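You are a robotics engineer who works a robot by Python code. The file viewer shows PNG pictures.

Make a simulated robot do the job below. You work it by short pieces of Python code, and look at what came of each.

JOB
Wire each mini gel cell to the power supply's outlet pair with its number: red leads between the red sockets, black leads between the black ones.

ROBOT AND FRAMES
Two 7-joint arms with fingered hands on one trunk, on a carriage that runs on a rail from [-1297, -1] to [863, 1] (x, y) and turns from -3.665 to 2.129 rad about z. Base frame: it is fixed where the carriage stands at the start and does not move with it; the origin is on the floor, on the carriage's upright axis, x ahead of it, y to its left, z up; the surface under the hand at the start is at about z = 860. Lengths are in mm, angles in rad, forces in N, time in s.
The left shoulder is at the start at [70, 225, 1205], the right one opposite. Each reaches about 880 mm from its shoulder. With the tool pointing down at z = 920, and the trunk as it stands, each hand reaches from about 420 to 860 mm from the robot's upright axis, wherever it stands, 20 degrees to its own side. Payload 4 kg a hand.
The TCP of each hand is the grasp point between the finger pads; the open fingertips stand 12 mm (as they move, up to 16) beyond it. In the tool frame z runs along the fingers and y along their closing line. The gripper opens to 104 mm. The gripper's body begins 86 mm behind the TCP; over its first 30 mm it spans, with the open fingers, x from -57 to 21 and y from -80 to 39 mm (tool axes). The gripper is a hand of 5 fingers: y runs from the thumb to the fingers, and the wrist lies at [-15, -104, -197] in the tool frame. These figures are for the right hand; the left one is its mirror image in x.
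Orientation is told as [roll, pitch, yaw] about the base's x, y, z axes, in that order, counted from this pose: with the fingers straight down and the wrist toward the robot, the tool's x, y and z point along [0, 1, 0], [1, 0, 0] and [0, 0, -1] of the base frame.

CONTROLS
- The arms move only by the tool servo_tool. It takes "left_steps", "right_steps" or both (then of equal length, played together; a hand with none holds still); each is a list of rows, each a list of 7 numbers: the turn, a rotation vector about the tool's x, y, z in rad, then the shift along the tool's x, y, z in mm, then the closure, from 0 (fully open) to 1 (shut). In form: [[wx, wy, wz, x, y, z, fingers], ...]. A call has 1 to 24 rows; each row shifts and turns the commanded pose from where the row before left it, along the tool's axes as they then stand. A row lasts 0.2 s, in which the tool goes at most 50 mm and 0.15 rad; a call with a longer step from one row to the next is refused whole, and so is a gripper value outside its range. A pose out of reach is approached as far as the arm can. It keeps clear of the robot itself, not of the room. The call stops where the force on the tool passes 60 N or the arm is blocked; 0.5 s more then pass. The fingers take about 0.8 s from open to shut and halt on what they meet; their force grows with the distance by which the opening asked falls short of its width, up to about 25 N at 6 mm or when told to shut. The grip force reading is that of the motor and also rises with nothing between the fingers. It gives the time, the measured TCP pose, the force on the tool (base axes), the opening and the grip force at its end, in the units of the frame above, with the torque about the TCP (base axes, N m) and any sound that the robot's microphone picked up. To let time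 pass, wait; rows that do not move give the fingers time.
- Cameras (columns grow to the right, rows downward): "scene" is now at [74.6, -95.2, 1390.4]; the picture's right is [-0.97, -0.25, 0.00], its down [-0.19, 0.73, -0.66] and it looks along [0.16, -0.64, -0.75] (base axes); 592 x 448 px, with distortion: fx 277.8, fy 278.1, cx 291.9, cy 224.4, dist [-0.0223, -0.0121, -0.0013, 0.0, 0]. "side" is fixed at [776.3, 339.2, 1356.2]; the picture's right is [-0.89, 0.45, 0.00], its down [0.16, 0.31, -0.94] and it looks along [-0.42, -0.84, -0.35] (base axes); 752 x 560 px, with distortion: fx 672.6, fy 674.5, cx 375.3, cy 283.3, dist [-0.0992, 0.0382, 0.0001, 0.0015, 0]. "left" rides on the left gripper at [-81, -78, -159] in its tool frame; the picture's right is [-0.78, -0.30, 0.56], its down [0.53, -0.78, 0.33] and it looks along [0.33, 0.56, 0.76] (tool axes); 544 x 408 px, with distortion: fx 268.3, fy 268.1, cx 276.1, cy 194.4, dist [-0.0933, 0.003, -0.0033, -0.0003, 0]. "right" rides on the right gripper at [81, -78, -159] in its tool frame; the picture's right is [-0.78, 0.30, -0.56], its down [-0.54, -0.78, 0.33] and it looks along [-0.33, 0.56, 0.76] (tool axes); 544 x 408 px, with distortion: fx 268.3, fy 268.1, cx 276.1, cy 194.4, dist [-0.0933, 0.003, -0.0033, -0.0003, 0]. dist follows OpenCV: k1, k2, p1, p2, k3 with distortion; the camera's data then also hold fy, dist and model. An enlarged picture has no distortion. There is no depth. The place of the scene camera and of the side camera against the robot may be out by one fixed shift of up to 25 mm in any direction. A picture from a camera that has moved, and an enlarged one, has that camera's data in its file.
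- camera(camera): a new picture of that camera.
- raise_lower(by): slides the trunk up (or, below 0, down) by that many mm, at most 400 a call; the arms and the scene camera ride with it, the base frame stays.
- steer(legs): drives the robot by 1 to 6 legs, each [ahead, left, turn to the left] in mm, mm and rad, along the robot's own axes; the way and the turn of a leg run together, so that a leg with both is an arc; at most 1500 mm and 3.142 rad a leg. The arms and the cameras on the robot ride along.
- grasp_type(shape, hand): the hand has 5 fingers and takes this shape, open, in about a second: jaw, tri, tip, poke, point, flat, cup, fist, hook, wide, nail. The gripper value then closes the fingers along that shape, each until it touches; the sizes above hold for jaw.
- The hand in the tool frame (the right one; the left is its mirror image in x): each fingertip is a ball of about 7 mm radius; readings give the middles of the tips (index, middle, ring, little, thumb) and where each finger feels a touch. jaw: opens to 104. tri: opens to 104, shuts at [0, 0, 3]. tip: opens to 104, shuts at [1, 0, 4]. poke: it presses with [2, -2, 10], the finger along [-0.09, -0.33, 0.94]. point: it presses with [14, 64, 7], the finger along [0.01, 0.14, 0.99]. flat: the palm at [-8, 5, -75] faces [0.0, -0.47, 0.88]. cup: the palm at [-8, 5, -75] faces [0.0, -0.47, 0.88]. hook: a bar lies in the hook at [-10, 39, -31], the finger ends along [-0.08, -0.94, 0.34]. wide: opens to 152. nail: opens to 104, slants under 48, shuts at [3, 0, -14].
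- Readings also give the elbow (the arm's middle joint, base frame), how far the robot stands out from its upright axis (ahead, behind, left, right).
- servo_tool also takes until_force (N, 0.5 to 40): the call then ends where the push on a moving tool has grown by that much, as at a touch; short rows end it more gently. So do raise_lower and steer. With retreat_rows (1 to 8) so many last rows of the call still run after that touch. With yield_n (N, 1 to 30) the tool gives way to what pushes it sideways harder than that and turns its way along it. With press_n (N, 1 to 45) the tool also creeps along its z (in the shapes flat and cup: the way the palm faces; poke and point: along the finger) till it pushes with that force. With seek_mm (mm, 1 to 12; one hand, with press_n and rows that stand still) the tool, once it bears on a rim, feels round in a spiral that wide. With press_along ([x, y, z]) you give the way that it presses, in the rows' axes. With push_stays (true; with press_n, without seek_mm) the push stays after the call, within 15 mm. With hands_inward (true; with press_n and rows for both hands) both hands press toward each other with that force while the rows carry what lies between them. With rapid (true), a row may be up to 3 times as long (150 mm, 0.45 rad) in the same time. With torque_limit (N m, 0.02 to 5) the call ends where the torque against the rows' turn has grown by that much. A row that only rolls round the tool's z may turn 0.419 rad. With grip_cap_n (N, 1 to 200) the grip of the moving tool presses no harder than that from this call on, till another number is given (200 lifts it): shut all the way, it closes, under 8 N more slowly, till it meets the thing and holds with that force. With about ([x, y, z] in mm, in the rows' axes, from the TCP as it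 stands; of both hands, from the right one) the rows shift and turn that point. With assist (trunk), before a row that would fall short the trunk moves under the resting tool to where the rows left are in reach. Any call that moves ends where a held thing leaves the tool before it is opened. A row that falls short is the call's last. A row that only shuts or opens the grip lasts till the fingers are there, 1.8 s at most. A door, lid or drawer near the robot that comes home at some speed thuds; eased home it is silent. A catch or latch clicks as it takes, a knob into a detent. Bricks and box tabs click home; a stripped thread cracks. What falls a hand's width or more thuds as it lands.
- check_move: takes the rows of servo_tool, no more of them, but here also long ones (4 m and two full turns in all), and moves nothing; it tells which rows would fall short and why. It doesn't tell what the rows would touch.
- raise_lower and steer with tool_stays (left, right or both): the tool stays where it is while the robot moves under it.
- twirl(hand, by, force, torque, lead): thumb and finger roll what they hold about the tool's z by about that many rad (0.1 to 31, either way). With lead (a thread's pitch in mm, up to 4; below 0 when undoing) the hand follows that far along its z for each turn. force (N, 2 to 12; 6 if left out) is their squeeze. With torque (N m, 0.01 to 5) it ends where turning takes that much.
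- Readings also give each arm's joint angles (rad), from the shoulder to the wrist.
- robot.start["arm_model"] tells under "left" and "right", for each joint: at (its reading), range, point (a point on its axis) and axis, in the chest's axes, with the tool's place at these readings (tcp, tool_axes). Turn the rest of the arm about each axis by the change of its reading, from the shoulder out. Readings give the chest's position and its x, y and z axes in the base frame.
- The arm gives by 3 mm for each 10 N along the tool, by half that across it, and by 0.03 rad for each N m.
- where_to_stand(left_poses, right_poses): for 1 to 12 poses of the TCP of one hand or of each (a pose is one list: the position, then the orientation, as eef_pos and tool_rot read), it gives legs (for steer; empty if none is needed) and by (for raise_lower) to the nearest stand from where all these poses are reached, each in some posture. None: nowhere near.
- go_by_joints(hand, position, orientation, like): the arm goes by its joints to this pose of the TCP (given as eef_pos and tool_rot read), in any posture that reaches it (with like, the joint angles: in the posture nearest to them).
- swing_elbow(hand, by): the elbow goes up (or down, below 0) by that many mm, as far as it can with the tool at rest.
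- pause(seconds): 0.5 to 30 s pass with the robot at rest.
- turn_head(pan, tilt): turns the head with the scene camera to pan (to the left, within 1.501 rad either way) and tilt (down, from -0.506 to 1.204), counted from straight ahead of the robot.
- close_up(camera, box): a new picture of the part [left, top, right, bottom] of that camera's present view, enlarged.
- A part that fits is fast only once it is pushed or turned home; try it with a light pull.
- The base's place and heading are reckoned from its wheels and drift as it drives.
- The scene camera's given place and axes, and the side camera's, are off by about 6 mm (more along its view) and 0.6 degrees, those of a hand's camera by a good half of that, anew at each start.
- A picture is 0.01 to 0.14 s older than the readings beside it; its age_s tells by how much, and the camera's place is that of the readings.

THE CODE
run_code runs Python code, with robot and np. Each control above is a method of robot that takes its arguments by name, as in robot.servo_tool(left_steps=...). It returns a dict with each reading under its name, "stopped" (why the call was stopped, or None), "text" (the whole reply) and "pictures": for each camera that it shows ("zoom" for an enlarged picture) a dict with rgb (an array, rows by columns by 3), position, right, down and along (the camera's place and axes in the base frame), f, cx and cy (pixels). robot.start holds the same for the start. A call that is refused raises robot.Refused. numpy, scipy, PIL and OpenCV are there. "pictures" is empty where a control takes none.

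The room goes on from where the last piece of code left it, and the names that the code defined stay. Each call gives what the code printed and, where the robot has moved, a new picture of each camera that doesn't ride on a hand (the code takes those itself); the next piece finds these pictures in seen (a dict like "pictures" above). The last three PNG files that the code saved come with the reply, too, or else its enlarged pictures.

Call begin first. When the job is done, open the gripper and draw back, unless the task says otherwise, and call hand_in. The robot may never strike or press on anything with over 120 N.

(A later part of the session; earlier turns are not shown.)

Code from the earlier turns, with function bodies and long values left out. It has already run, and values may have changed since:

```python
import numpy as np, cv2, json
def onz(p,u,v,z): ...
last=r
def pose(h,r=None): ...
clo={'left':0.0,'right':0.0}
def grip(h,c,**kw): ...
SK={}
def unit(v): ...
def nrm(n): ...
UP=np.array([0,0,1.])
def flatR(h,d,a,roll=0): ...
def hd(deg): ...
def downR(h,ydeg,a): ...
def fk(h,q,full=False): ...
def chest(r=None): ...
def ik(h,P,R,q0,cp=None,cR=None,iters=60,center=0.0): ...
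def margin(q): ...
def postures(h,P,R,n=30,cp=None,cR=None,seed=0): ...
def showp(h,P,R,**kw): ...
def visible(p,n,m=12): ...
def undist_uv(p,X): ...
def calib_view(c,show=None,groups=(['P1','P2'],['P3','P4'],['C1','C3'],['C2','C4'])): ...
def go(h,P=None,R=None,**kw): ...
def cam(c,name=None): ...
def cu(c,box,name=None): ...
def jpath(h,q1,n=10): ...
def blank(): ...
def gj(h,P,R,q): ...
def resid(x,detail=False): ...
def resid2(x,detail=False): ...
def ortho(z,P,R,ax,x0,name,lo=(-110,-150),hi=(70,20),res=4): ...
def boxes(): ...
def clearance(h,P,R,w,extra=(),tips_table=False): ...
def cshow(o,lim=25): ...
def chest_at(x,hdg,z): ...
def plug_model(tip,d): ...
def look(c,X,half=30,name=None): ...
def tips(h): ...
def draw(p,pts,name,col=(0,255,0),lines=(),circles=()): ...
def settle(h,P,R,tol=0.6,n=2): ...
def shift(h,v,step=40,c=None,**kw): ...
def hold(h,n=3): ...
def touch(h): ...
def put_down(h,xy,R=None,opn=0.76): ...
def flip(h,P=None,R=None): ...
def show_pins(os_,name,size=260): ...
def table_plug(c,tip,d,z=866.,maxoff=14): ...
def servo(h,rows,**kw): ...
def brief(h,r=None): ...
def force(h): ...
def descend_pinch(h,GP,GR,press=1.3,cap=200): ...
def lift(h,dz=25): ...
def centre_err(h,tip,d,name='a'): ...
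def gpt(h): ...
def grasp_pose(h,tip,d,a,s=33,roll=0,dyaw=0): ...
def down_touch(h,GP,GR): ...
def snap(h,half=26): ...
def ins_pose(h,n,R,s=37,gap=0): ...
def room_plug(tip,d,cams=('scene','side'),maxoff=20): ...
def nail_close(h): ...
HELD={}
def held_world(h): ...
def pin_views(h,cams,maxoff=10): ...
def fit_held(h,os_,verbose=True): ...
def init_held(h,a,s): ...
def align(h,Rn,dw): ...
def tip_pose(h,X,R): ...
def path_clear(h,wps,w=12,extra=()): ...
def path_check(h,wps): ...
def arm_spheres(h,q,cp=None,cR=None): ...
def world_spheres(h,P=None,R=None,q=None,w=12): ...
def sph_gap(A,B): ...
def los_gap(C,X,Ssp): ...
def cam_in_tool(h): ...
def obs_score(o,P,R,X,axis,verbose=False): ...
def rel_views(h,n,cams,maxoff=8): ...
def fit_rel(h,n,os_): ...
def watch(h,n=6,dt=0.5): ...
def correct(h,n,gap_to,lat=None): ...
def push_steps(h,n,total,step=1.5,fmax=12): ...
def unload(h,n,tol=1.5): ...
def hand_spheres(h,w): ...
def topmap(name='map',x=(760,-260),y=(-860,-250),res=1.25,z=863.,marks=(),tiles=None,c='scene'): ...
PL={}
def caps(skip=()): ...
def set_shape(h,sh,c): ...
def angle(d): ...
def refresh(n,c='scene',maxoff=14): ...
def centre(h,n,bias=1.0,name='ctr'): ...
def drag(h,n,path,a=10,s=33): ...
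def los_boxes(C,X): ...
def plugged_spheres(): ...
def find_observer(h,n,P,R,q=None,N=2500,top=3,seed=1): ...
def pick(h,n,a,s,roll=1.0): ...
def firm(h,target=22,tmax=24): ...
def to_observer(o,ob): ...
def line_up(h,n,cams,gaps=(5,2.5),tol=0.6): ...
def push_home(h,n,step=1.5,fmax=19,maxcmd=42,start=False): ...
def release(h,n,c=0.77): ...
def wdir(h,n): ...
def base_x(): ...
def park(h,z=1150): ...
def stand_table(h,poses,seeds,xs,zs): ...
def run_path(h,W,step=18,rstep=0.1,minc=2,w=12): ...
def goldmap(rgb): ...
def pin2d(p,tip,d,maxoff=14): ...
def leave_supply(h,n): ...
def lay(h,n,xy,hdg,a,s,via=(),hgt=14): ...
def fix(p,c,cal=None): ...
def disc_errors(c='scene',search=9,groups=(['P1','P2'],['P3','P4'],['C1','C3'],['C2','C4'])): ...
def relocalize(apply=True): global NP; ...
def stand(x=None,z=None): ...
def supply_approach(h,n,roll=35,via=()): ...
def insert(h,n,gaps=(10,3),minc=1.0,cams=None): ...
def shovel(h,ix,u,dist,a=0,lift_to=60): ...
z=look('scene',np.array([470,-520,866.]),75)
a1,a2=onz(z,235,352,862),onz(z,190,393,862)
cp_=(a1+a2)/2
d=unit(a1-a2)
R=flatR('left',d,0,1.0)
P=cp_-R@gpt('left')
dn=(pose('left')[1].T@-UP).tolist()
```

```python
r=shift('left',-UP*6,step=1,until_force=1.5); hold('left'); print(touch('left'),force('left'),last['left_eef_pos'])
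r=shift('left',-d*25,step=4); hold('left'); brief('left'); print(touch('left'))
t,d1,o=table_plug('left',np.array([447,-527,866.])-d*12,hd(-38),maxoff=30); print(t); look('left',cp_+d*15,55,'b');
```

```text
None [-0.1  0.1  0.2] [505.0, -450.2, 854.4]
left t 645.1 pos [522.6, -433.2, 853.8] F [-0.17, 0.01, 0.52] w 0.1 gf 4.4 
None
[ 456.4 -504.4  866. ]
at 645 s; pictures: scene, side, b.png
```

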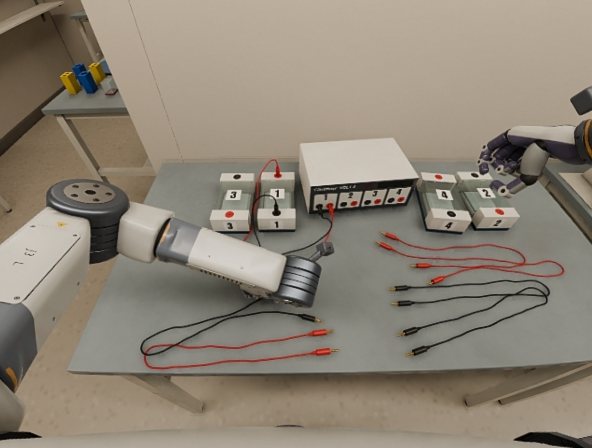

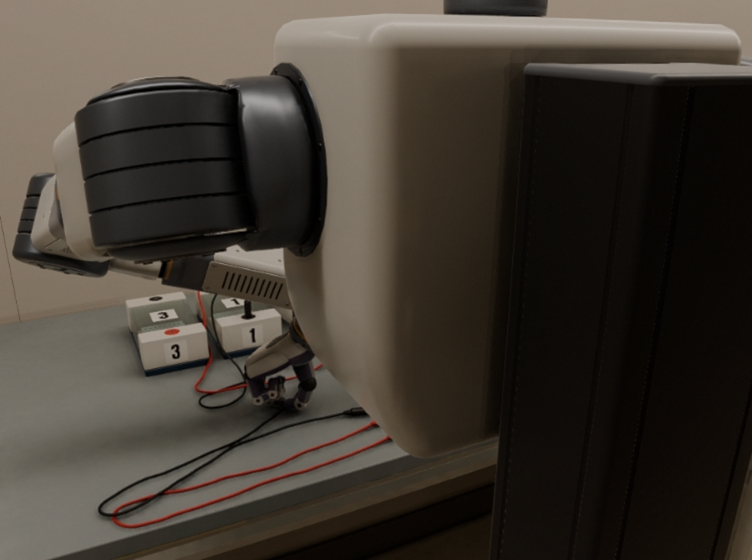

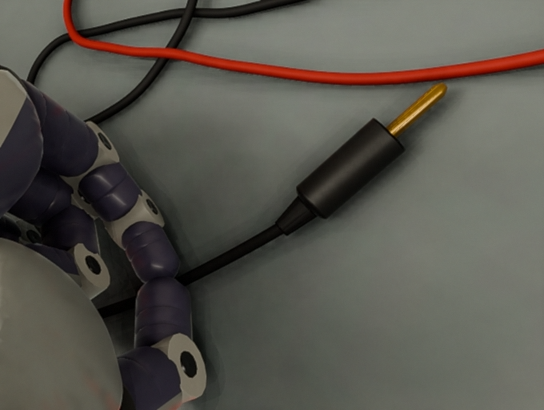

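```python
r=shift('left',-d*22+[-4,4,0],step=4); grip('left',0.76); shift('left',UP*12,step=4); shift('left',UP*60,step=15)
PL['L3a']=(t-d*22,d1); refresh('L3a','left',25); look('left',PL['L3a'][0]-PL['L3a'][1]*30,70,'b')
GP,GR=grasp_pose('left',*PL['L3a'],26,36,1); init_held('left',22,36)
for yd in [-100,-110]:
    Rd=downR('left',yd,22); W=[(GP+UP*70,GR),(GP,GR),tip_pose('left',[520,-480,990],GR),tip_pose('left',[640,-620,1040],Rd),tip_pose('left',SK['C3k']+UP*60,Rd),tip_pose('left',SK['C3k']-UP*20,Rd)]
    print(yd,path_clear('left',W,22),path_check('left',W))
    OB=find_observer('left','C3k',*tip_pose('left',SK['C3k']+UP*3,Rd),N=6000,top=2)
```

```text
L3a left [ 458.1 -481.7  866. ] -29 L 19.4
-100 {'table': 2.9, 'C3': 8.7, 'C1': 26.5} every row is in reach
  obs [ 650.  -501.4  985.7] [1.43, -0.08, -1.38] {'los': 12.2, 'az': 56.8, 'el': 23.4, 'dist': 396.6, 'clear': 65.9, 'gap': 90.6, 'margin': 0.7}
  obs [ 503.7 -482.4  947.8] [1.16, -0.01, -1.3] {'los': 12.1, 'az': 70.9, 'el': 20.6, 'dist': 458.2, 'clear': 55.1, 'gap': 197.9, 'margin': 0.7}
-110 {'table': 2.9, 'C3': 8.7} every row is in reach
  obs [ 503.7 -482.4  947.8] [1.16, -0.01, -1.3] {'los': 11.3, 'az': 80.9, 'el': 20.6, 'dist': 458.2, 'clear': 55.1, 'gap': 205.4, 'margin': 0.7}
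  obs [ 565.4 -473.5  925. ] [0.63, -0.23, -1.12] {'los': 12.1, 'az': 63.9, 'el': 20.0, 'dist': 450.6, 'clear': 63.5, 'gap': 181.1, 'margin': 0.3}
at 650 s; pictures: scene, side, b.png
```

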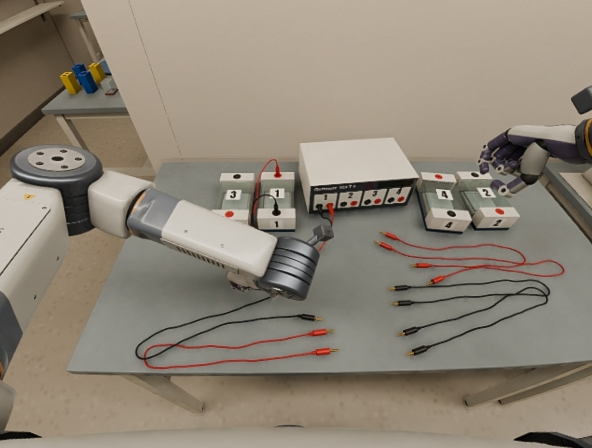

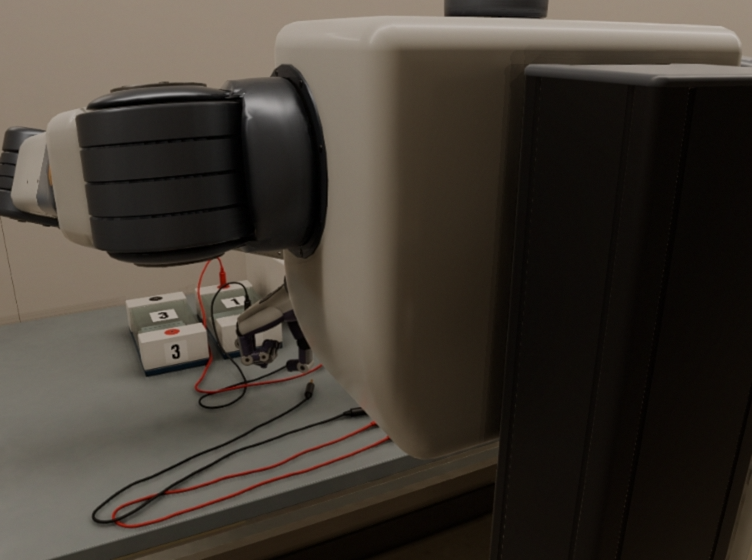

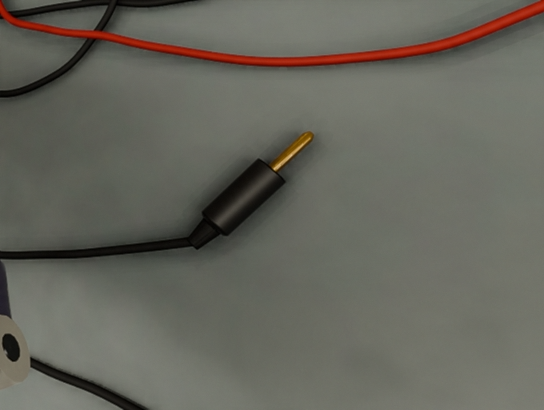

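```python
def grab(h,n,a=26,s=36,cams=None):
    pick(h,n,a,s); servo(h,[[0,0,0,0,0,0,1.0]]*8,grip_cap_n=200); shift(h,UP*20,step=10); brief(h)
    V=pin_views(h,cams or [h,'scene']); fit_held(h,V)
def cell_approach(h,n,yd,via,hover=14):
    Rd=align(h,downR(h,yd,23),-UP); R1_=pose(h)[1]; t,d=held_world(h)
    W=[tip_pose(h,t+UP*40,R1_)]+[tip_pose(h,X,R1_ if k==0 else Rd) for X,k in via]+[tip_pose(h,SK[n]+UP*80,Rd),tip_pose(h,SK[n]+UP*hover,Rd)]
    print('  at full depth',cshow(clearance(h,*tip_pose(h,SK[n]-UP*19,Rd),22),15))
    run_path(h,W); return find_observer(h,n,*tip_pose(h,SK[n]+UP*3,Rd),N=8000,top=4)
grab('left','L3a')
OB=cell_approach('left','C3k',-108,[([530,-490,990],0),([650,-620,1050],1)])
```

```text
clear {'table': 2.8}
left t 659.5 pos [474.6, -455.3, 854.3] F [0.0, -0.54, 2.11] w 22.8 gf 0.0 
  touch [[3.6, 22.6, -8.0], None, None, None, None] [array([ 493.1, -460.9,  867.2]), array([ 459.4, -441.3,  869.7])]
  hand cam: tip [ 458.3 -480.7  866. ] s 34.5, plug off toward index -1.6, yaw -0.1
left t 661.8 pos [475.1, -453.8, 854.4] F [-0.38, 0.3, 2.56] w 6.6 gf 5.0 
   [[-2.5, 3.5, -11.9], None, None, None, [-1.6, -9.4, -13.3]]
left t 663.4 pos [474.9, -455.1, 861.6] F [-0.14, 0.05, -0.02] w 7.5 gf 2.2 
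   [[-3.4, 1.9, -12.6], None, None, None, [-2.8, -9.8, -13.3]]
left t 665.9 pos [474.5, -453.6, 879.8] F [0.3, 0.0, -1.0] w 3.1 gf 11.1 
  held: tip [-34.3  -5.7   4.4] sd [0.7 0.9 2.1] lean 26.6 side -2.6 s 37.0 axis at grip [ -1.3  -4.1 -12.2]
   res [('left', [0.0, -0.0, -0.0]), ('scene', [-0.4, 0.4, 0.8])]
  at full depth {'C3': 10.4}
  path {} every row is in reach
left t 679.6 pos [621.9, -792.0, 965.6] F [0.8, -0.5, -0.6] w 0.9 gf 11.1 
  q [1.503, 0.347, -2.452, 0.717, -2.304, -0.798, 2.955] elbow [807.2, -393.4, 1231.3] [[-2.8, 2.5, -10.1], None, None, None, [-3.5, -9.5, -10.3]]
  obs [ 616.4 -521.6 1014.8] [1.52, 0.06, -1.41] {'los': 9.5, 'az': 70.8, 'el': 27.6, 'dist': 398.3, 'clear': 64.8, 'gap': 116.9, 'margin': 0.8}
  obs [ 617.9 -500.4  948.1] [0.78, -0.05, -1.05] {'los': 10.8, 'az': 57.8, 'el': 28.8, 'dist': 393.0, 'clear': 60.4, 'gap': 125.7, 'margin': 0.8}
  obs [ 650.  -501.4  985.7] [1.43, -0.08, -1.38] {'los': 12.2, 'az': 63.1, 'el': 23.4, 'dist': 396.6, 'clear': 65.9, 'gap': 120.4, 'margin': 0.7}
  obs [ 536.8 -515.9  983.6] [1.39, 0.19, -1.5] {'los': 10.4, 'az': 78.1, 'el': 24.8, 'dist': 431.1, 'clear': 51.7, 'gap': 166.8, 'margin': 0.7}
at 680 s; pictures: scene, side, ctr.png
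```

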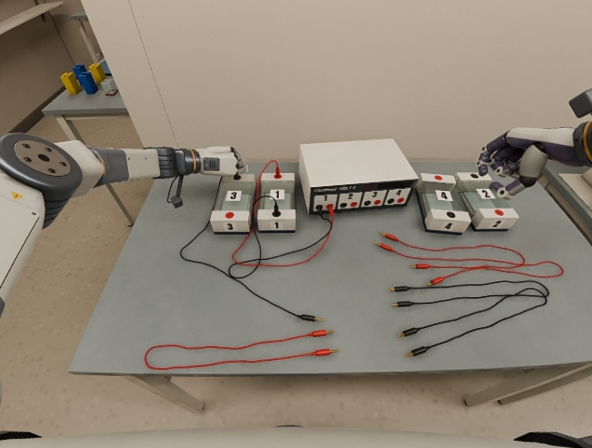

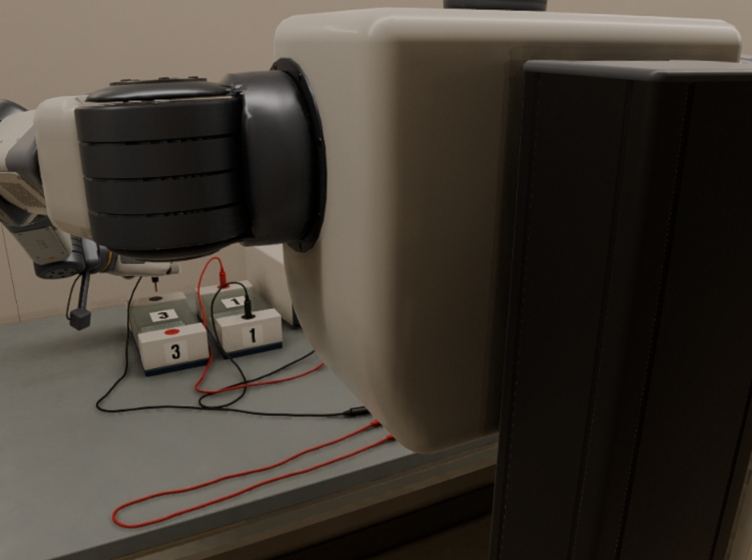

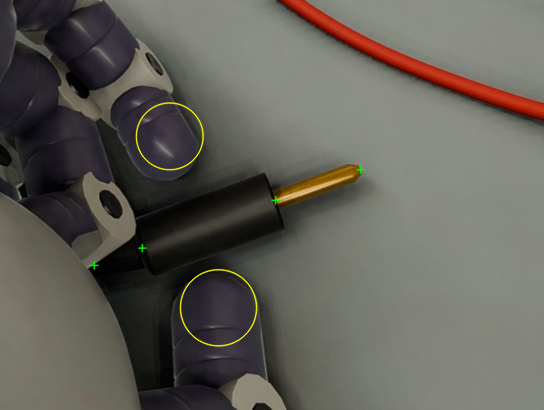

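```python
to_observer('right',OB[3])
gap,lat,d=fit_rel('left','C3k',rel_views('left','C3k',['left','right','side'])); print(HELD['left'],touch('left'),last['left_finger_force'])
```

```text
obs path {} every row is in reach
  gap to other arm 164
   left disc (array([2.4, 2.1, 0. ]), np.float64(11.72), np.float64(1.0)) pin (np.float64(18.5), np.float64(3.9))
   right disc (array([-0.4,  0.5,  0. ]), np.float64(11.89), np.float64(1.0)) pin (np.float64(17.0), np.float64(4.0))
   side disc (array([0.2, 0.8, 0. ]), np.float64(11.83), np.float64(1.0)) pin (np.float64(17.0), np.float64(3.9))
  gap 13.7 lateral [-2.3  3.4  0. ] sd [0.1 0.2 0.2] tilt 7.1 [1.7 6.9 0.4] res [('left', [0.0, 0.1, -0.0]), ('right', [0.0, 0.0, 0.2]), ('side', [-0.0, -0.1, 0.1])]
(array([-34.7,  -4.6,   2.2]), array([-0.9, -0. ,  0.3])) [[-2.4, 2.1, -10.2], None, None, None, [-3.7, -9.8, -10.2]] 10.5
at 684 s; pictures: scene, side, rel.png
```

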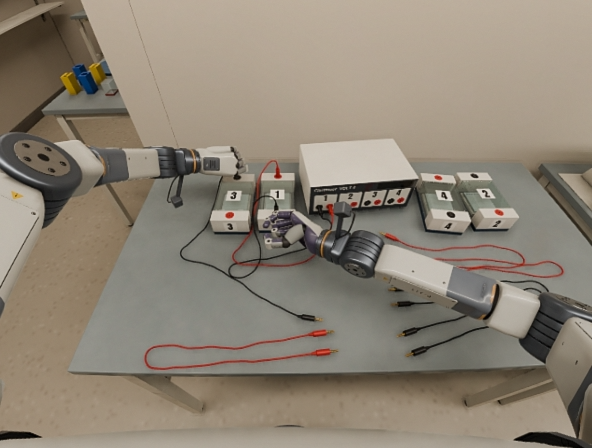

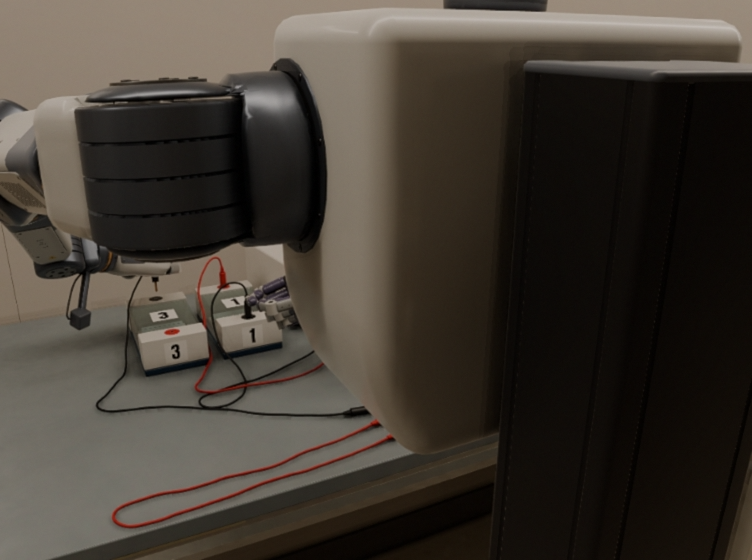

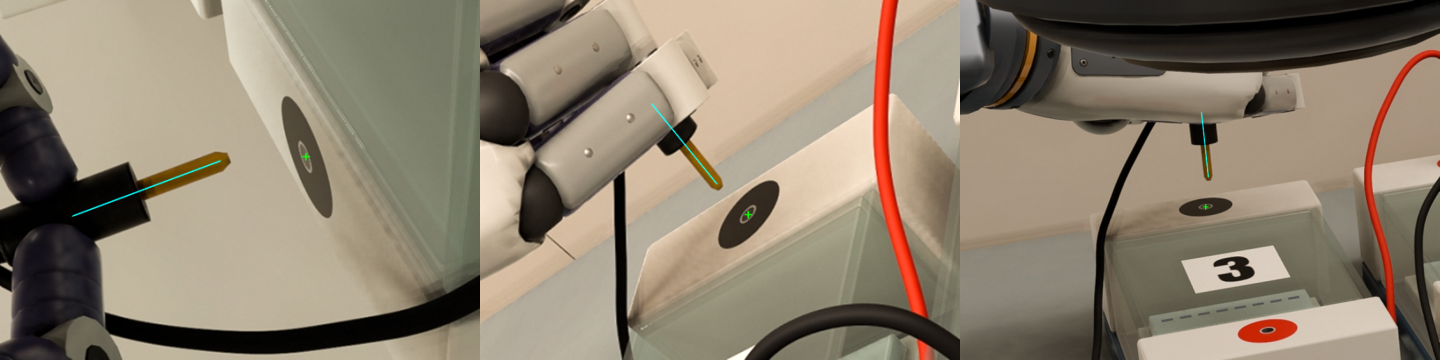

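```python
def leave_cell(h,n,up=70):
    release(h,n); w=wdir(h,n)
    r=shift(h,w*20+UP*3,step=4,until_force=2.5); r=shift(h,w*15+UP*35,step=6,until_force=2.5); hold(h); brief(h); print(touch(h))
    look(h,SK[n]+UP*50,70,'c')
print(path_check('left',[tip_pose('left',SK['C3k']-UP*20,align('left',pose('left')[1],-UP))]))
sn,why=insert('left','C3k',gaps=(7,3),cams=['left','right','side'])
if sn: leave_cell('left','C3k')
```

```text
every row is in reach
   left disc None pin (np.float64(18.4), np.float64(3.9))
   right disc (array([-0.3,  0.5,  0. ]), np.float64(11.89), np.float64(1.0)) pin (np.float64(13.9), np.float64(4.0))
   side disc (array([0.1, 0.9, 0. ]), np.float64(11.85), np.float64(1.0)) pin (np.float64(14.5), np.float64(3.9))
  gap 7.4 lateral [-0.2 -0.2  0. ] sd [0.1 0.3 0.3] tilt 0.2 [0.2 0.1 0. ] res [('left', [-0.2, 1.3, 0.0]), ('right', [0.0, -0.1, 0.0]), ('side', [-0.0, -0.1, -0.1])]
   left disc None pin (np.float64(18.5), np.float64(3.9))
   right disc (array([-0.2,  0.3,  0. ]), np.float64(11.89), np.float64(0.96)) pin (np.float64(12.7), np.float64(4.0))
   side disc (array([0.1, 0.9, 0. ]), np.float64(11.85), np.float64(0.98)) pin (np.float64(14.2), np.float64(3.9))
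  gap 3.0 lateral [-0.4 -0.   0. ] sd [0.1 0.3 0.3] tilt 0.4 [0.3 0.2 0. ] res [('left', [-0.5, 1.4, 0.0]), ('right', [0.0, -0.3, 0.1]), ('side', [-0.0, 0.1, -0.1])]
  at full depth {'C3': 10.1}
  depth:push/side -2.3:0.1/0.1 -0.7:-0.6/0.2 0.2:-0.0/0.3 3.5:-0.1/0.3 3.7:0.1/0.3 4.9:1.4/0.4 6.8:2.4/0.3 6.1:3.1/0.6 9.0:2.4/0.3 9.8:2.2/0.5 11.8:2.5/0.3 11.7:4.7/0.3 12.1:6.0/0.3 13.4:7.1/0.5 14.1:7.1/0.1 15.0:8.7/0.8 17.2:10.2/0.5 19.9:8.7/0.4['snap'] 19.0:8.8/1.2
  end: home snapped True gf 25.2 F [-1.2 -0.3  8.8]
left t 709.8 pos [624.9, -790.3, 936.1] F [-0.91, -0.13, 1.2] w 0.1 gf 19.9 
left t 711.9 pos [624.1, -791.2, 935.7] F [-0.23, 0.16, 0.67] w 25.4 gf 0.0 
   None
left t 716.5 pos [635.5, -758.9, 973.7] F [-0.04, -0.01, -0.02] w 24.8 gf 0.0 
None
at 717 s; pictures: scene, side, rel.png, c.png
```

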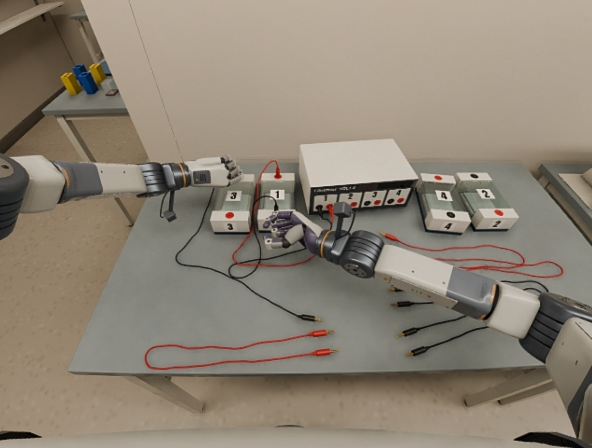

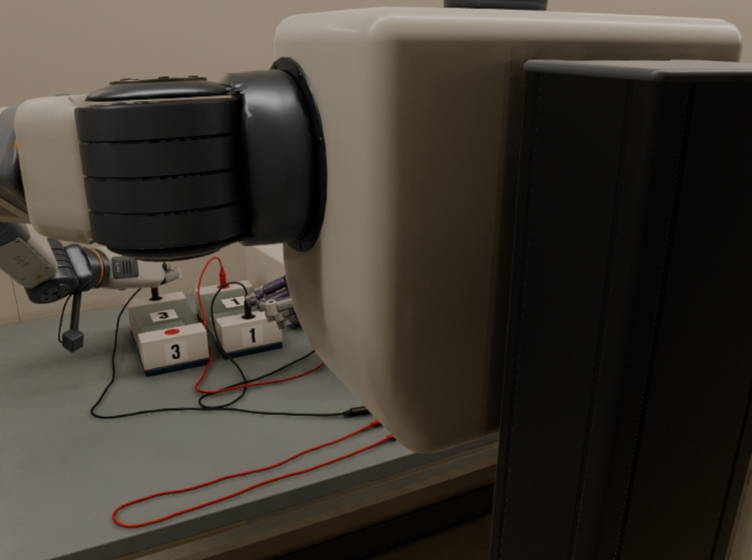

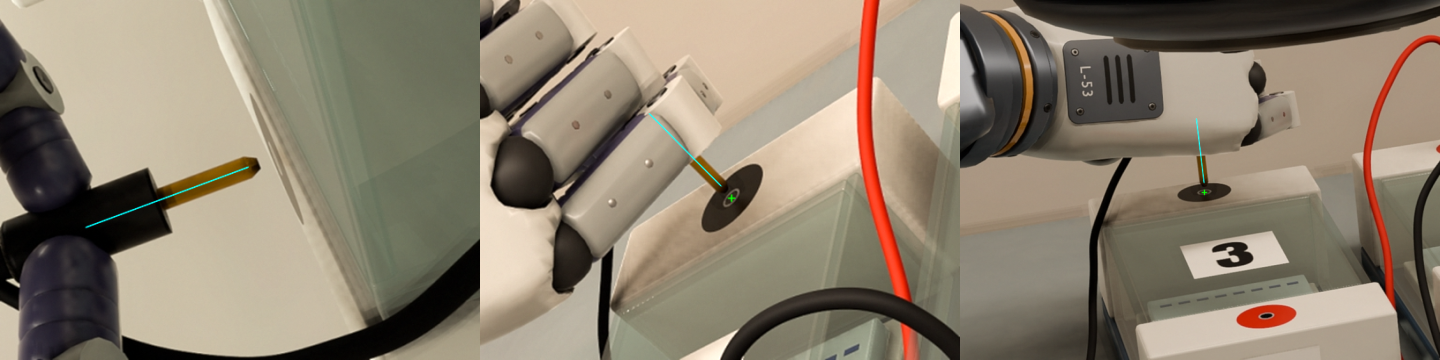

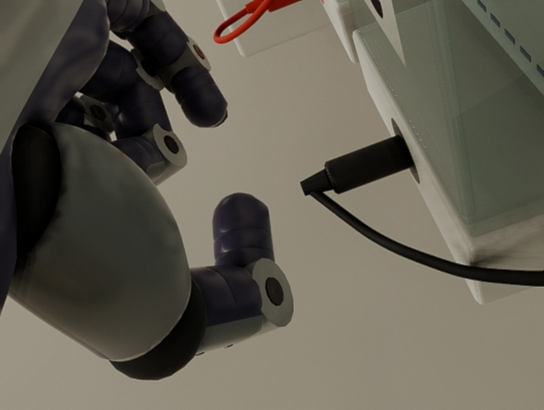

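```python
r=shift('left',UP*80,step=12,until_force=2.5); park('right'); park('left')
for n in ['L3b','L4a','L4b']: refresh(n)
for n in ['L3b','L4a']:
    GP,GR=grasp_pose('left',*PL[n],5,33,0); print(n,path_check('left',[(GP+UP*70,GR),(GP,GR),(GP+[0,-40,0],GR)]))
blank()
```

```text
parked right [1.335, 1.545, -1.141, 2.08, -1.562, 1.026, -2.471]
  park by joints: left hand would fall short: row 10, 11 (row 10: joint 6, 7 at its end (1 is at the shoulder); short by 21.0 mm and 0.14 
left t 731.0 pos [821.8, -478.7, 1150.7] F [-0.7, -0.8, 0.3] w 24.4 gf 0.1 
  q [1.428, 1.564, -1.236, 2.077, 1.59, -1.021, 0.656] elbow [1042.9, -91.9, 1276.6]
  parked left [1.428, 1.564, -1.236, 2.077, 1.59, -1.021, 0.656]
   L3b scene [ 401.6 -364.1  866. ] -99 L 18.2
   L4a scene [ 378.9 -339.5  866. ] -83 L 16.9
   L4b scene [ 374.7 -300.3  866. ] -84 L 16.8
L3b every row is in reach
L4a left hand would fall short: row 4 (row 4: joint 4 at its end (1 is at the shoulder); short by 11.0 mm and 0.0 rad; another posture of the arm reaches the last pose; with assist the robot looks for a place from which the rows are in reach)
at 731 s; pictures: scene, side, blank.png
```

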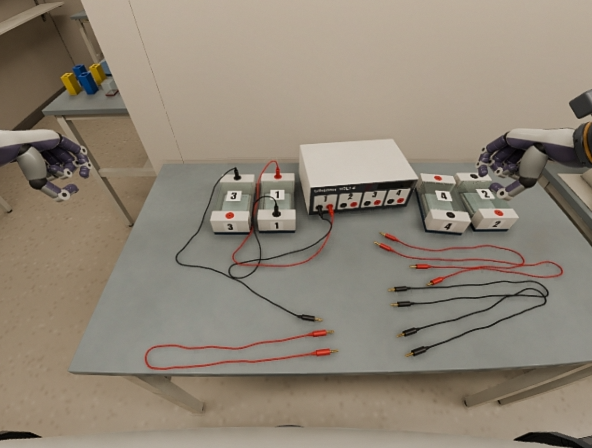

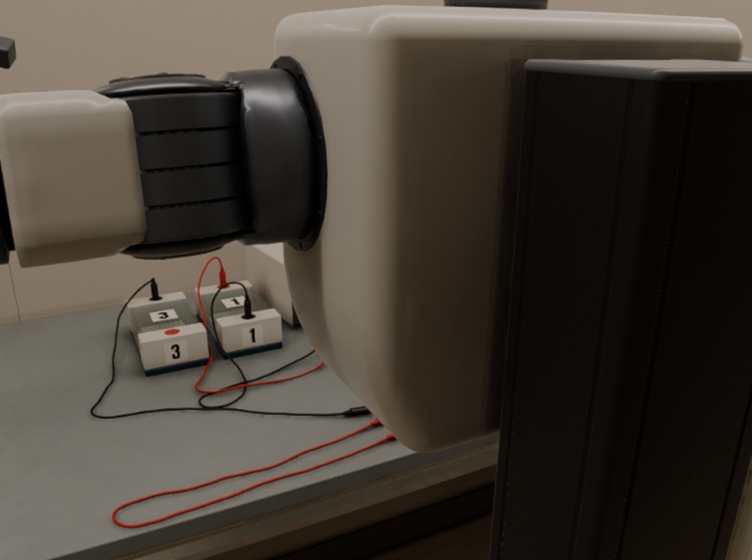

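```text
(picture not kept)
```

```python
stand(None,1350); set_shape('left','tip',0.78)
go('left',[500,-430,1060],flatR('left',hd(-95),5),quiet=True)
drag('left','L3b',[(-20,-30,10),(-55,-75,45)],a=5,s=36); print(last['left_joint angles'],last['left_elbow'])
drag('left','L4a',[(0,-28,0)],a=5,s=33); print(last['left_joint angles'],last['left_elbow'])
```

```text
base [482.4, -2.1, -1.575] [481.2, 1.9, 1349.3]
  reloc 11 discs: shift [-0.  -0.2] turn 0.4 mrad res {}
  OFF by 3.7 mm 0.007 rad
  clear {'L4ab': 8.8}
left t 746.0 pos [437.7, -369.6, 871.2] F [-0.2, -0.02, 0.72] w 22.6 gf 0.0 
  touch [None, None, None, None, [3.7, -22.0, 12.3]] [array([ 434.7, -387.1,  867.3]), array([ 441. , -350.7,  867.9])]
  hand cam: tip [ 401.4 -363.6  866. ] s 36.8, plug off toward index 1.0, yaw -0.6
   [[-1.2, 6.1, 6.5], None, None, None, [-0.7, -5.1, 4.0]] 4.3 [ 0.  -0.3  0.8]
   [[-1.0, 6.3, 6.7], None, None, None, [0.2, -4.7, 3.9]]
   L3b left [ 351.6 -465.9  866. ] -57 L 19.3
[0.871, -0.047, -1.527, 1.56, 0.274, -1.916, 2.1] [668.7, -328.6, 1132.9]
  clear {'L4b': 6.4}
left t 765.0 pos [410.5, -335.0, 872.2] F [0.33, -0.06, 0.3] w 21.7 gf 0.0 
  touch None [array([ 412.4, -353.8,  867.9]), array([ 407.3, -316.1,  869. ])]
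  hand cam: tip [ 378.6 -337.9  866. ] s 31.4, plug off toward index -1.1, yaw 0.4
   [[-1.5, 4.6, 5.5], None, None, None, [0.0, -7.7, 5.1]] 4.1 [-0.1 -0.4  1.8]
   [[-0.5, 3.1, 6.0], None, None, None, [0.2, -7.0, 5.7]]
   L4a left [ 378.4 -364.1  866. ] -82 L 17.9
[0.909, 0.173, -1.738, 1.998, 0.223, -1.785, 1.944] [741.8, -336.2, 1138.2]
at 772 s; pictures: scene, side, ctr.png
```

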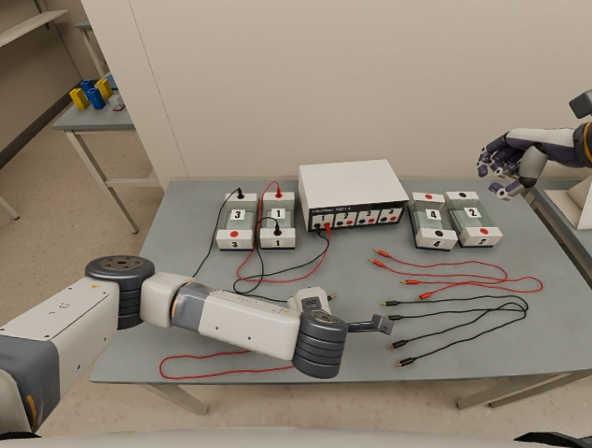

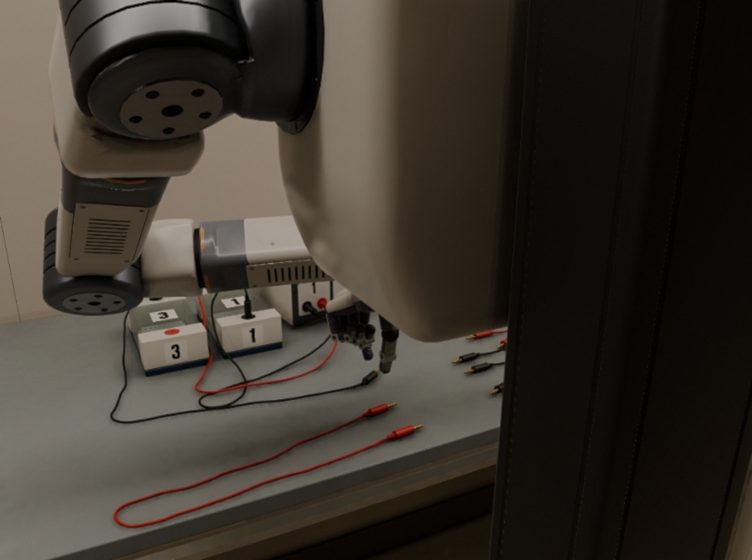

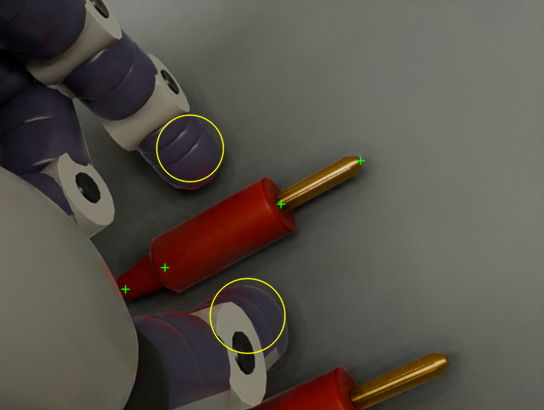

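```python
set_shape('left','nail',0.78)
GP,GR=grasp_pose('left',*PL['L4a'],27,37,1); init_held('left',21,37); Rd=downR('left',-100,21)
W=[(GP+UP*70,GR),(GP,GR),tip_pose('left',[470,-420,980],GR),tip_pose('left',[630,-540,1030],Rd),tip_pose('left',SK['C3r']+UP*60,Rd),tip_pose('left',SK['C3r']-UP*20,Rd)]
c=path_clear('left',W,22); t=path_check('left',W); print(c,t); assert t.startswith('every') and min(c.values())>1.5
grab('left','L4a',27,37)
OB=cell_approach('left','C3r',-100,[([470,-420,980],0),([630,-540,1030],1)])
```

```text
{'table': 2.2, 'C3': 9.7} every row is in reach
  clear {'table': 2.2}
left t 782.7 pos [410.7, -360.9, 855.8] F [0.34, 0.09, 0.92] w 23.0 gf 0.1 
  touch [[3.3, 19.8, -7.8], None, None, None, None] [array([ 416.9, -379.9,  869. ]), array([ 413.2, -339.8,  870.5])]
  hand cam: tip [ 380.4 -363.1  866. ] s 34.8, plug off toward index -1.6, yaw 0.5
left t 785.1 pos [412.0, -359.9, 853.6] F [0.4, 0.49, 2.96] w 6.8 gf 5.5 
   [[-1.9, 5.0, -12.0], None, None, None, [-1.8, -7.1, -14.8]]
left t 786.6 pos [411.7, -359.3, 858.9] F [0.02, -0.08, -0.2] w 6.3 gf 5.1 
   [[-3.3, 3.9, -13.2], None, None, None, [-1.8, -7.3, -14.2]]
left t 789.3 pos [410.9, -360.7, 879.3] F [-0.2, 0.4, -0.6] w 3.2 gf 10.3 
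  held: tip [-33.5  -4.3   6.7] sd [1.  1.4 3.2] lean 27.8 side -1.8 s 37.3 axis at grip [ -0.6  -3.1 -10.7]
   res [('left', [0.0, -0.0, 0.0]), ('scene', [-0.8, 0.4, -0.1])]
  at full depth {'C3': 11.2}
  path {} every row is in reach
  OFF by 3.7 mm 0.004 rad
left t 800.1 pos [626.6, -636.1, 966.8] F [-0.6, -0.5, -0.2] w 3.8 gf 11.0 
  q [0.681, 0.796, -1.117, 1.513, -1.044, 0.244, 0.723] elbow [935.4, -234.8, 1159.9] [[-4.8, 2.3, -10.0], None, None, None, [-4.5, -7.3, -12.0]]
  obs [ 547.1 -425.8  898.8] [0.54, -0.03, -0.97] {'los': 12.1, 'az': 61.2, 'el': 26.7, 'dist': 333.0, 'clear': 45.5, 'gap': 86.2, 'margin': 0.5}
  obs [ 529.8 -389.4  926.6] [0.78, -0.04, -0.89] {'los': 10.8, 'az': 68.9, 'el': 26.8, 'dist': 373.3, 'clear': 58.2, 'gap': 117.3, 'margin': 0.5}
  obs [ 492.7 -521.8  993.3] [1.41, -0.3, -2.21] {'los': 12.1, 'az': 67.8, 'el': 23.9, 'dist': 364.8, 'clear': 56.9, 'gap': 117.8, 'margin': 0.3}
  obs [ 517.2 -530.6  968. ] [1.21, -0.31, -1.69] {'los': 10.3, 'az': 77.3, 'el': 25.1, 'dist': 344.5, 'clear': 61.8, 'gap': 83.4, 'margin': 0.6}
at 800 s; pictures: scene, side, ctr.png
```

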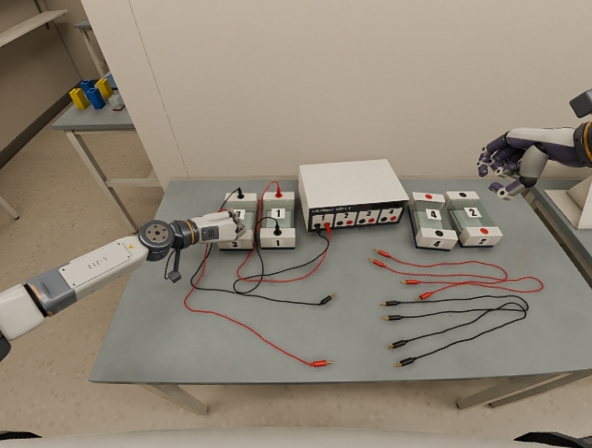

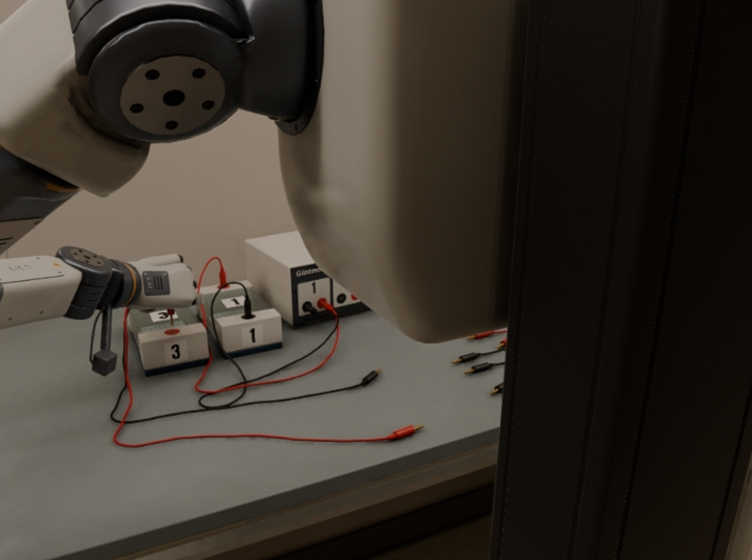

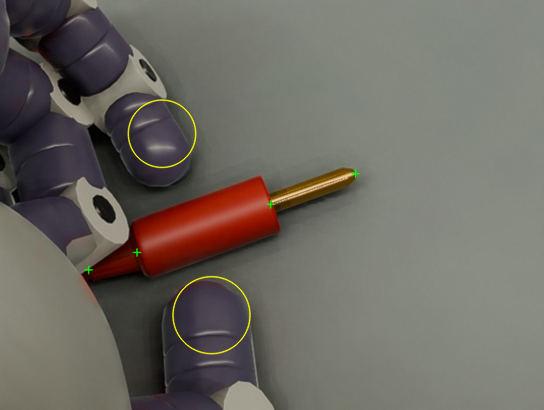

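```python
to_observer('right',OB[1])
gap,lat,d=fit_rel('left','C3r',rel_views('left','C3r',['left','right','side']))
sn,why=insert('left','C3r',gaps=(7,3),cams=['left','right','side'])
if sn: leave_cell('left','C3r')
```

```text
obs path {} every row is in reach
  OFF by 4.1 mm 0.003 rad
  OFF by 3.2 mm 0.001 rad
  gap to other arm 125
   left disc (array([3.2, 3.8, 0. ]), np.float64(11.71), np.float64(1.0)) pin (np.float64(18.9), np.float64(4.1))
   right disc (array([-0.1,  1.4,  0. ]), np.float64(11.8), np.float64(1.0)) pin (np.float64(18.7), np.float64(4.1))
   side disc (array([0.1, 0.3, 0. ]), np.float64(11.85), np.float64(1.0)) pin (np.float64(16.2), np.float64(4.0))
  gap 13.5 lateral [-0.4  7.1  0. ] sd [0.1 0.2 0.2] tilt 7.3 [2.3 6.9 0.5] res [('left', [0.0, 0.2, 0.0]), ('right', [0.1, 0.1, 0.4]), ('side', [-0.1, -0.3, -0.6])]
   left disc None pin (np.float64(18.6), np.float64(3.9))
   right disc (array([ 0.7, -1.1,  0. ]), np.float64(11.88), np.float64(1.0)) pin (np.float64(16.0), np.float64(4.1))
   side disc (array([0.1, 0.3, 0. ]), np.float64(11.86), np.float64(1.0)) pin (np.float64(14.1), np.float64(4.0))
  gap 6.7 lateral [-0.5 -0.7  0. ] sd [0.1 0.3 0.3] tilt 0.9 [-0.4  0.8  0. ] res [('left', [0.7, 0.3, 0.0]), ('right', [0.0, 0.2, 0.1]), ('side', [-0.0, -0.2, -0.2])]
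   left disc None pin (np.float64(18.5), np.float64(3.9))
   right disc (array([ 0.8, -1.2,  0. ]), np.float64(11.88), np.float64(0.96)) pin (np.float64(10.7), np.float64(4.1))
   side disc (array([0.2, 0.4, 0. ]), np.float64(11.87), np.float64(0.96)) pin (np.float64(10.0), np.float64(4.0))
  gap 5.1 lateral [-0.6  0.6  0. ] sd [0.1 0.3 0.3] tilt 0.3 [-0.3  0.1  0. ] res [('left', [0.6, 2.1, 0.0]), ('right', [0.0, -0.4, 0.1]), ('side', [-0.1, -0.1, -0.1])]
   left disc None pin (np.float64(18.3), np.float64(3.9))
   right disc (array([ 0.9, -1.3,  0. ]), np.float64(11.88), np.float64(0.96)) pin (np.float64(11.2), np.float64(4.1))
   side disc (array([0.1, 0.3, 0. ]), np.float64(11.87), np.float64(0.94)) pin (np.float64(10.3), np.float64(3.9))
  gap 4.8 lateral [ 0.4 -0.4  0. ] sd [0.1 0.3 0.3] tilt 0.3 [-0.3 -0.1  0. ] res [('left', [-0.9, 2.1, 0.0]), ('right', [0.0, -0.2, 0.0]), ('side', [0.0, -0.1, -0.1])]
  at full depth {'C3': 9.1}
  depth:push/side -4.7:-0.4/0.2 -1.3:-0.4/0.2 0.8:0.2/0.3 0.9:0.1/0.2 3.4:0.7/0.5 4.3:1.5/0.2 6.1:2.1/0.8 5.5:2.8/0.7 8.0:2.5/0.3 9.3:2.4/0.3 10.5:2.9/0.7 12.3:4.1/0.6 11.5:5.4/0.6 13.1:7.0/0.4 13.7:7.8/0.4 13.9:8.7/0.8 15.1:10.3/0.7 17.8:8.4/0.3['snap'] 19.7:9.0/0.7
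  end: home snapped True gf 25.4 F [-0.7  0.2  9. ]
left t 830.8 pos [628.5, -638.0, 935.7] F [-2.09, -0.24, 1.15] w 3.1 gf 24.8 
left t 832.9 pos [628.6, -637.9, 935.5] F [0.04, -0.28, 0.28] w 24.8 gf 0.0 
   None
left t 837.1 pos [635.3, -606.0, 972.9] F [-0.21, -0.18, -0.45] w 24.8 gf 0.0 
None
at 837 s; pictures: scene, side, rel.png, c.png
```

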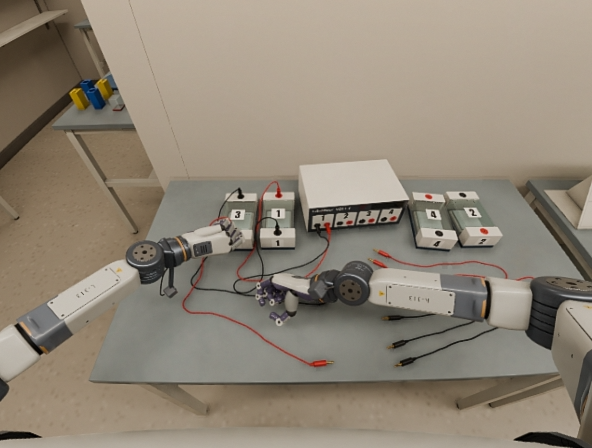

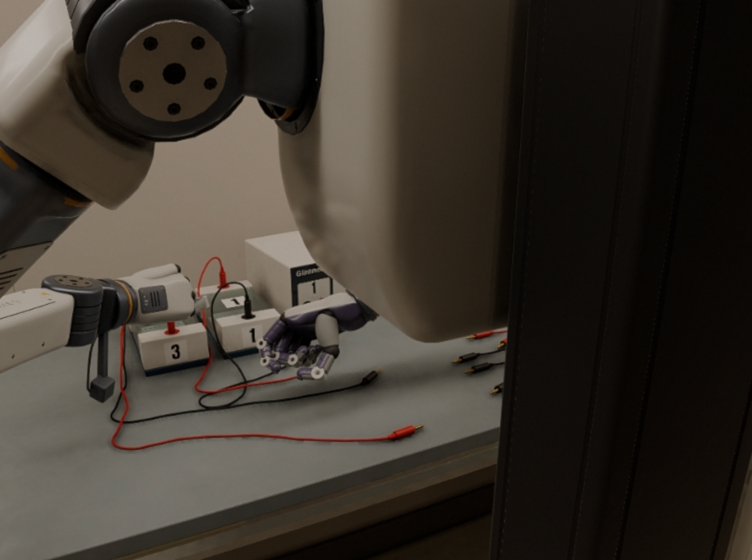

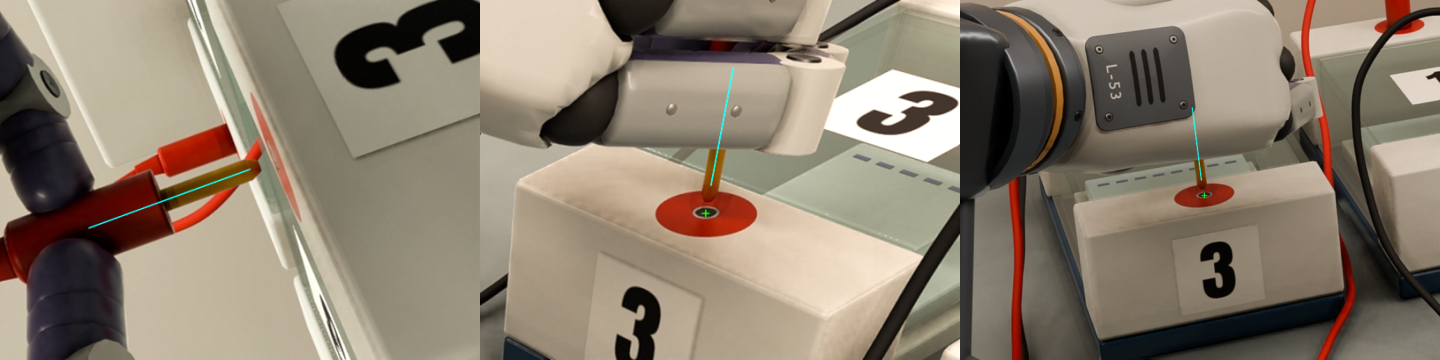

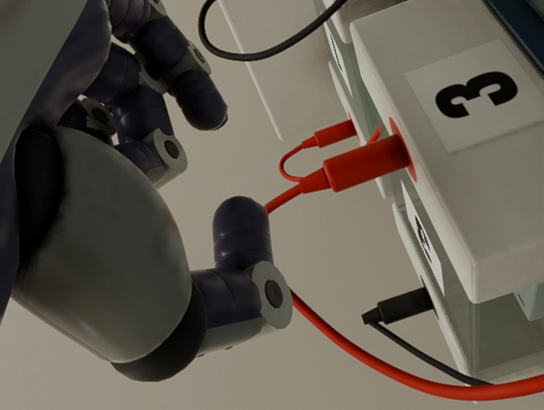

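```python
r=shift('left',UP*30+[0,15,0],step=8,until_force=2.5); r=shift('left',UP*70,step=12,until_force=2.5); brief('left'); park('right'); park('left')
stand(130,1320)
topmap(x=(420,-330),y=(-860,-250),res=1.45,tiles=(2,2))
```

```text
left t 842.1 pos [635.2, -589.9, 1073.4] F [0.0, 0.0, -0.6] w 24.8 gf 0.1 
  parked right [1.136, 1.553, -1.197, 2.093, -1.698, 0.801, -2.452]
  parked left [1.834, 1.581, -1.892, 2.1, 1.452, -0.805, 0.677]
  stopped None
  base [129.3, -2.4, -1.575] [130.6, 0.7, 1322.1]
  reloc 10 discs: shift [-0.1  0.3] turn -0.4 mrad res {}
at 855 s; pictures: scene, side, map.png
```

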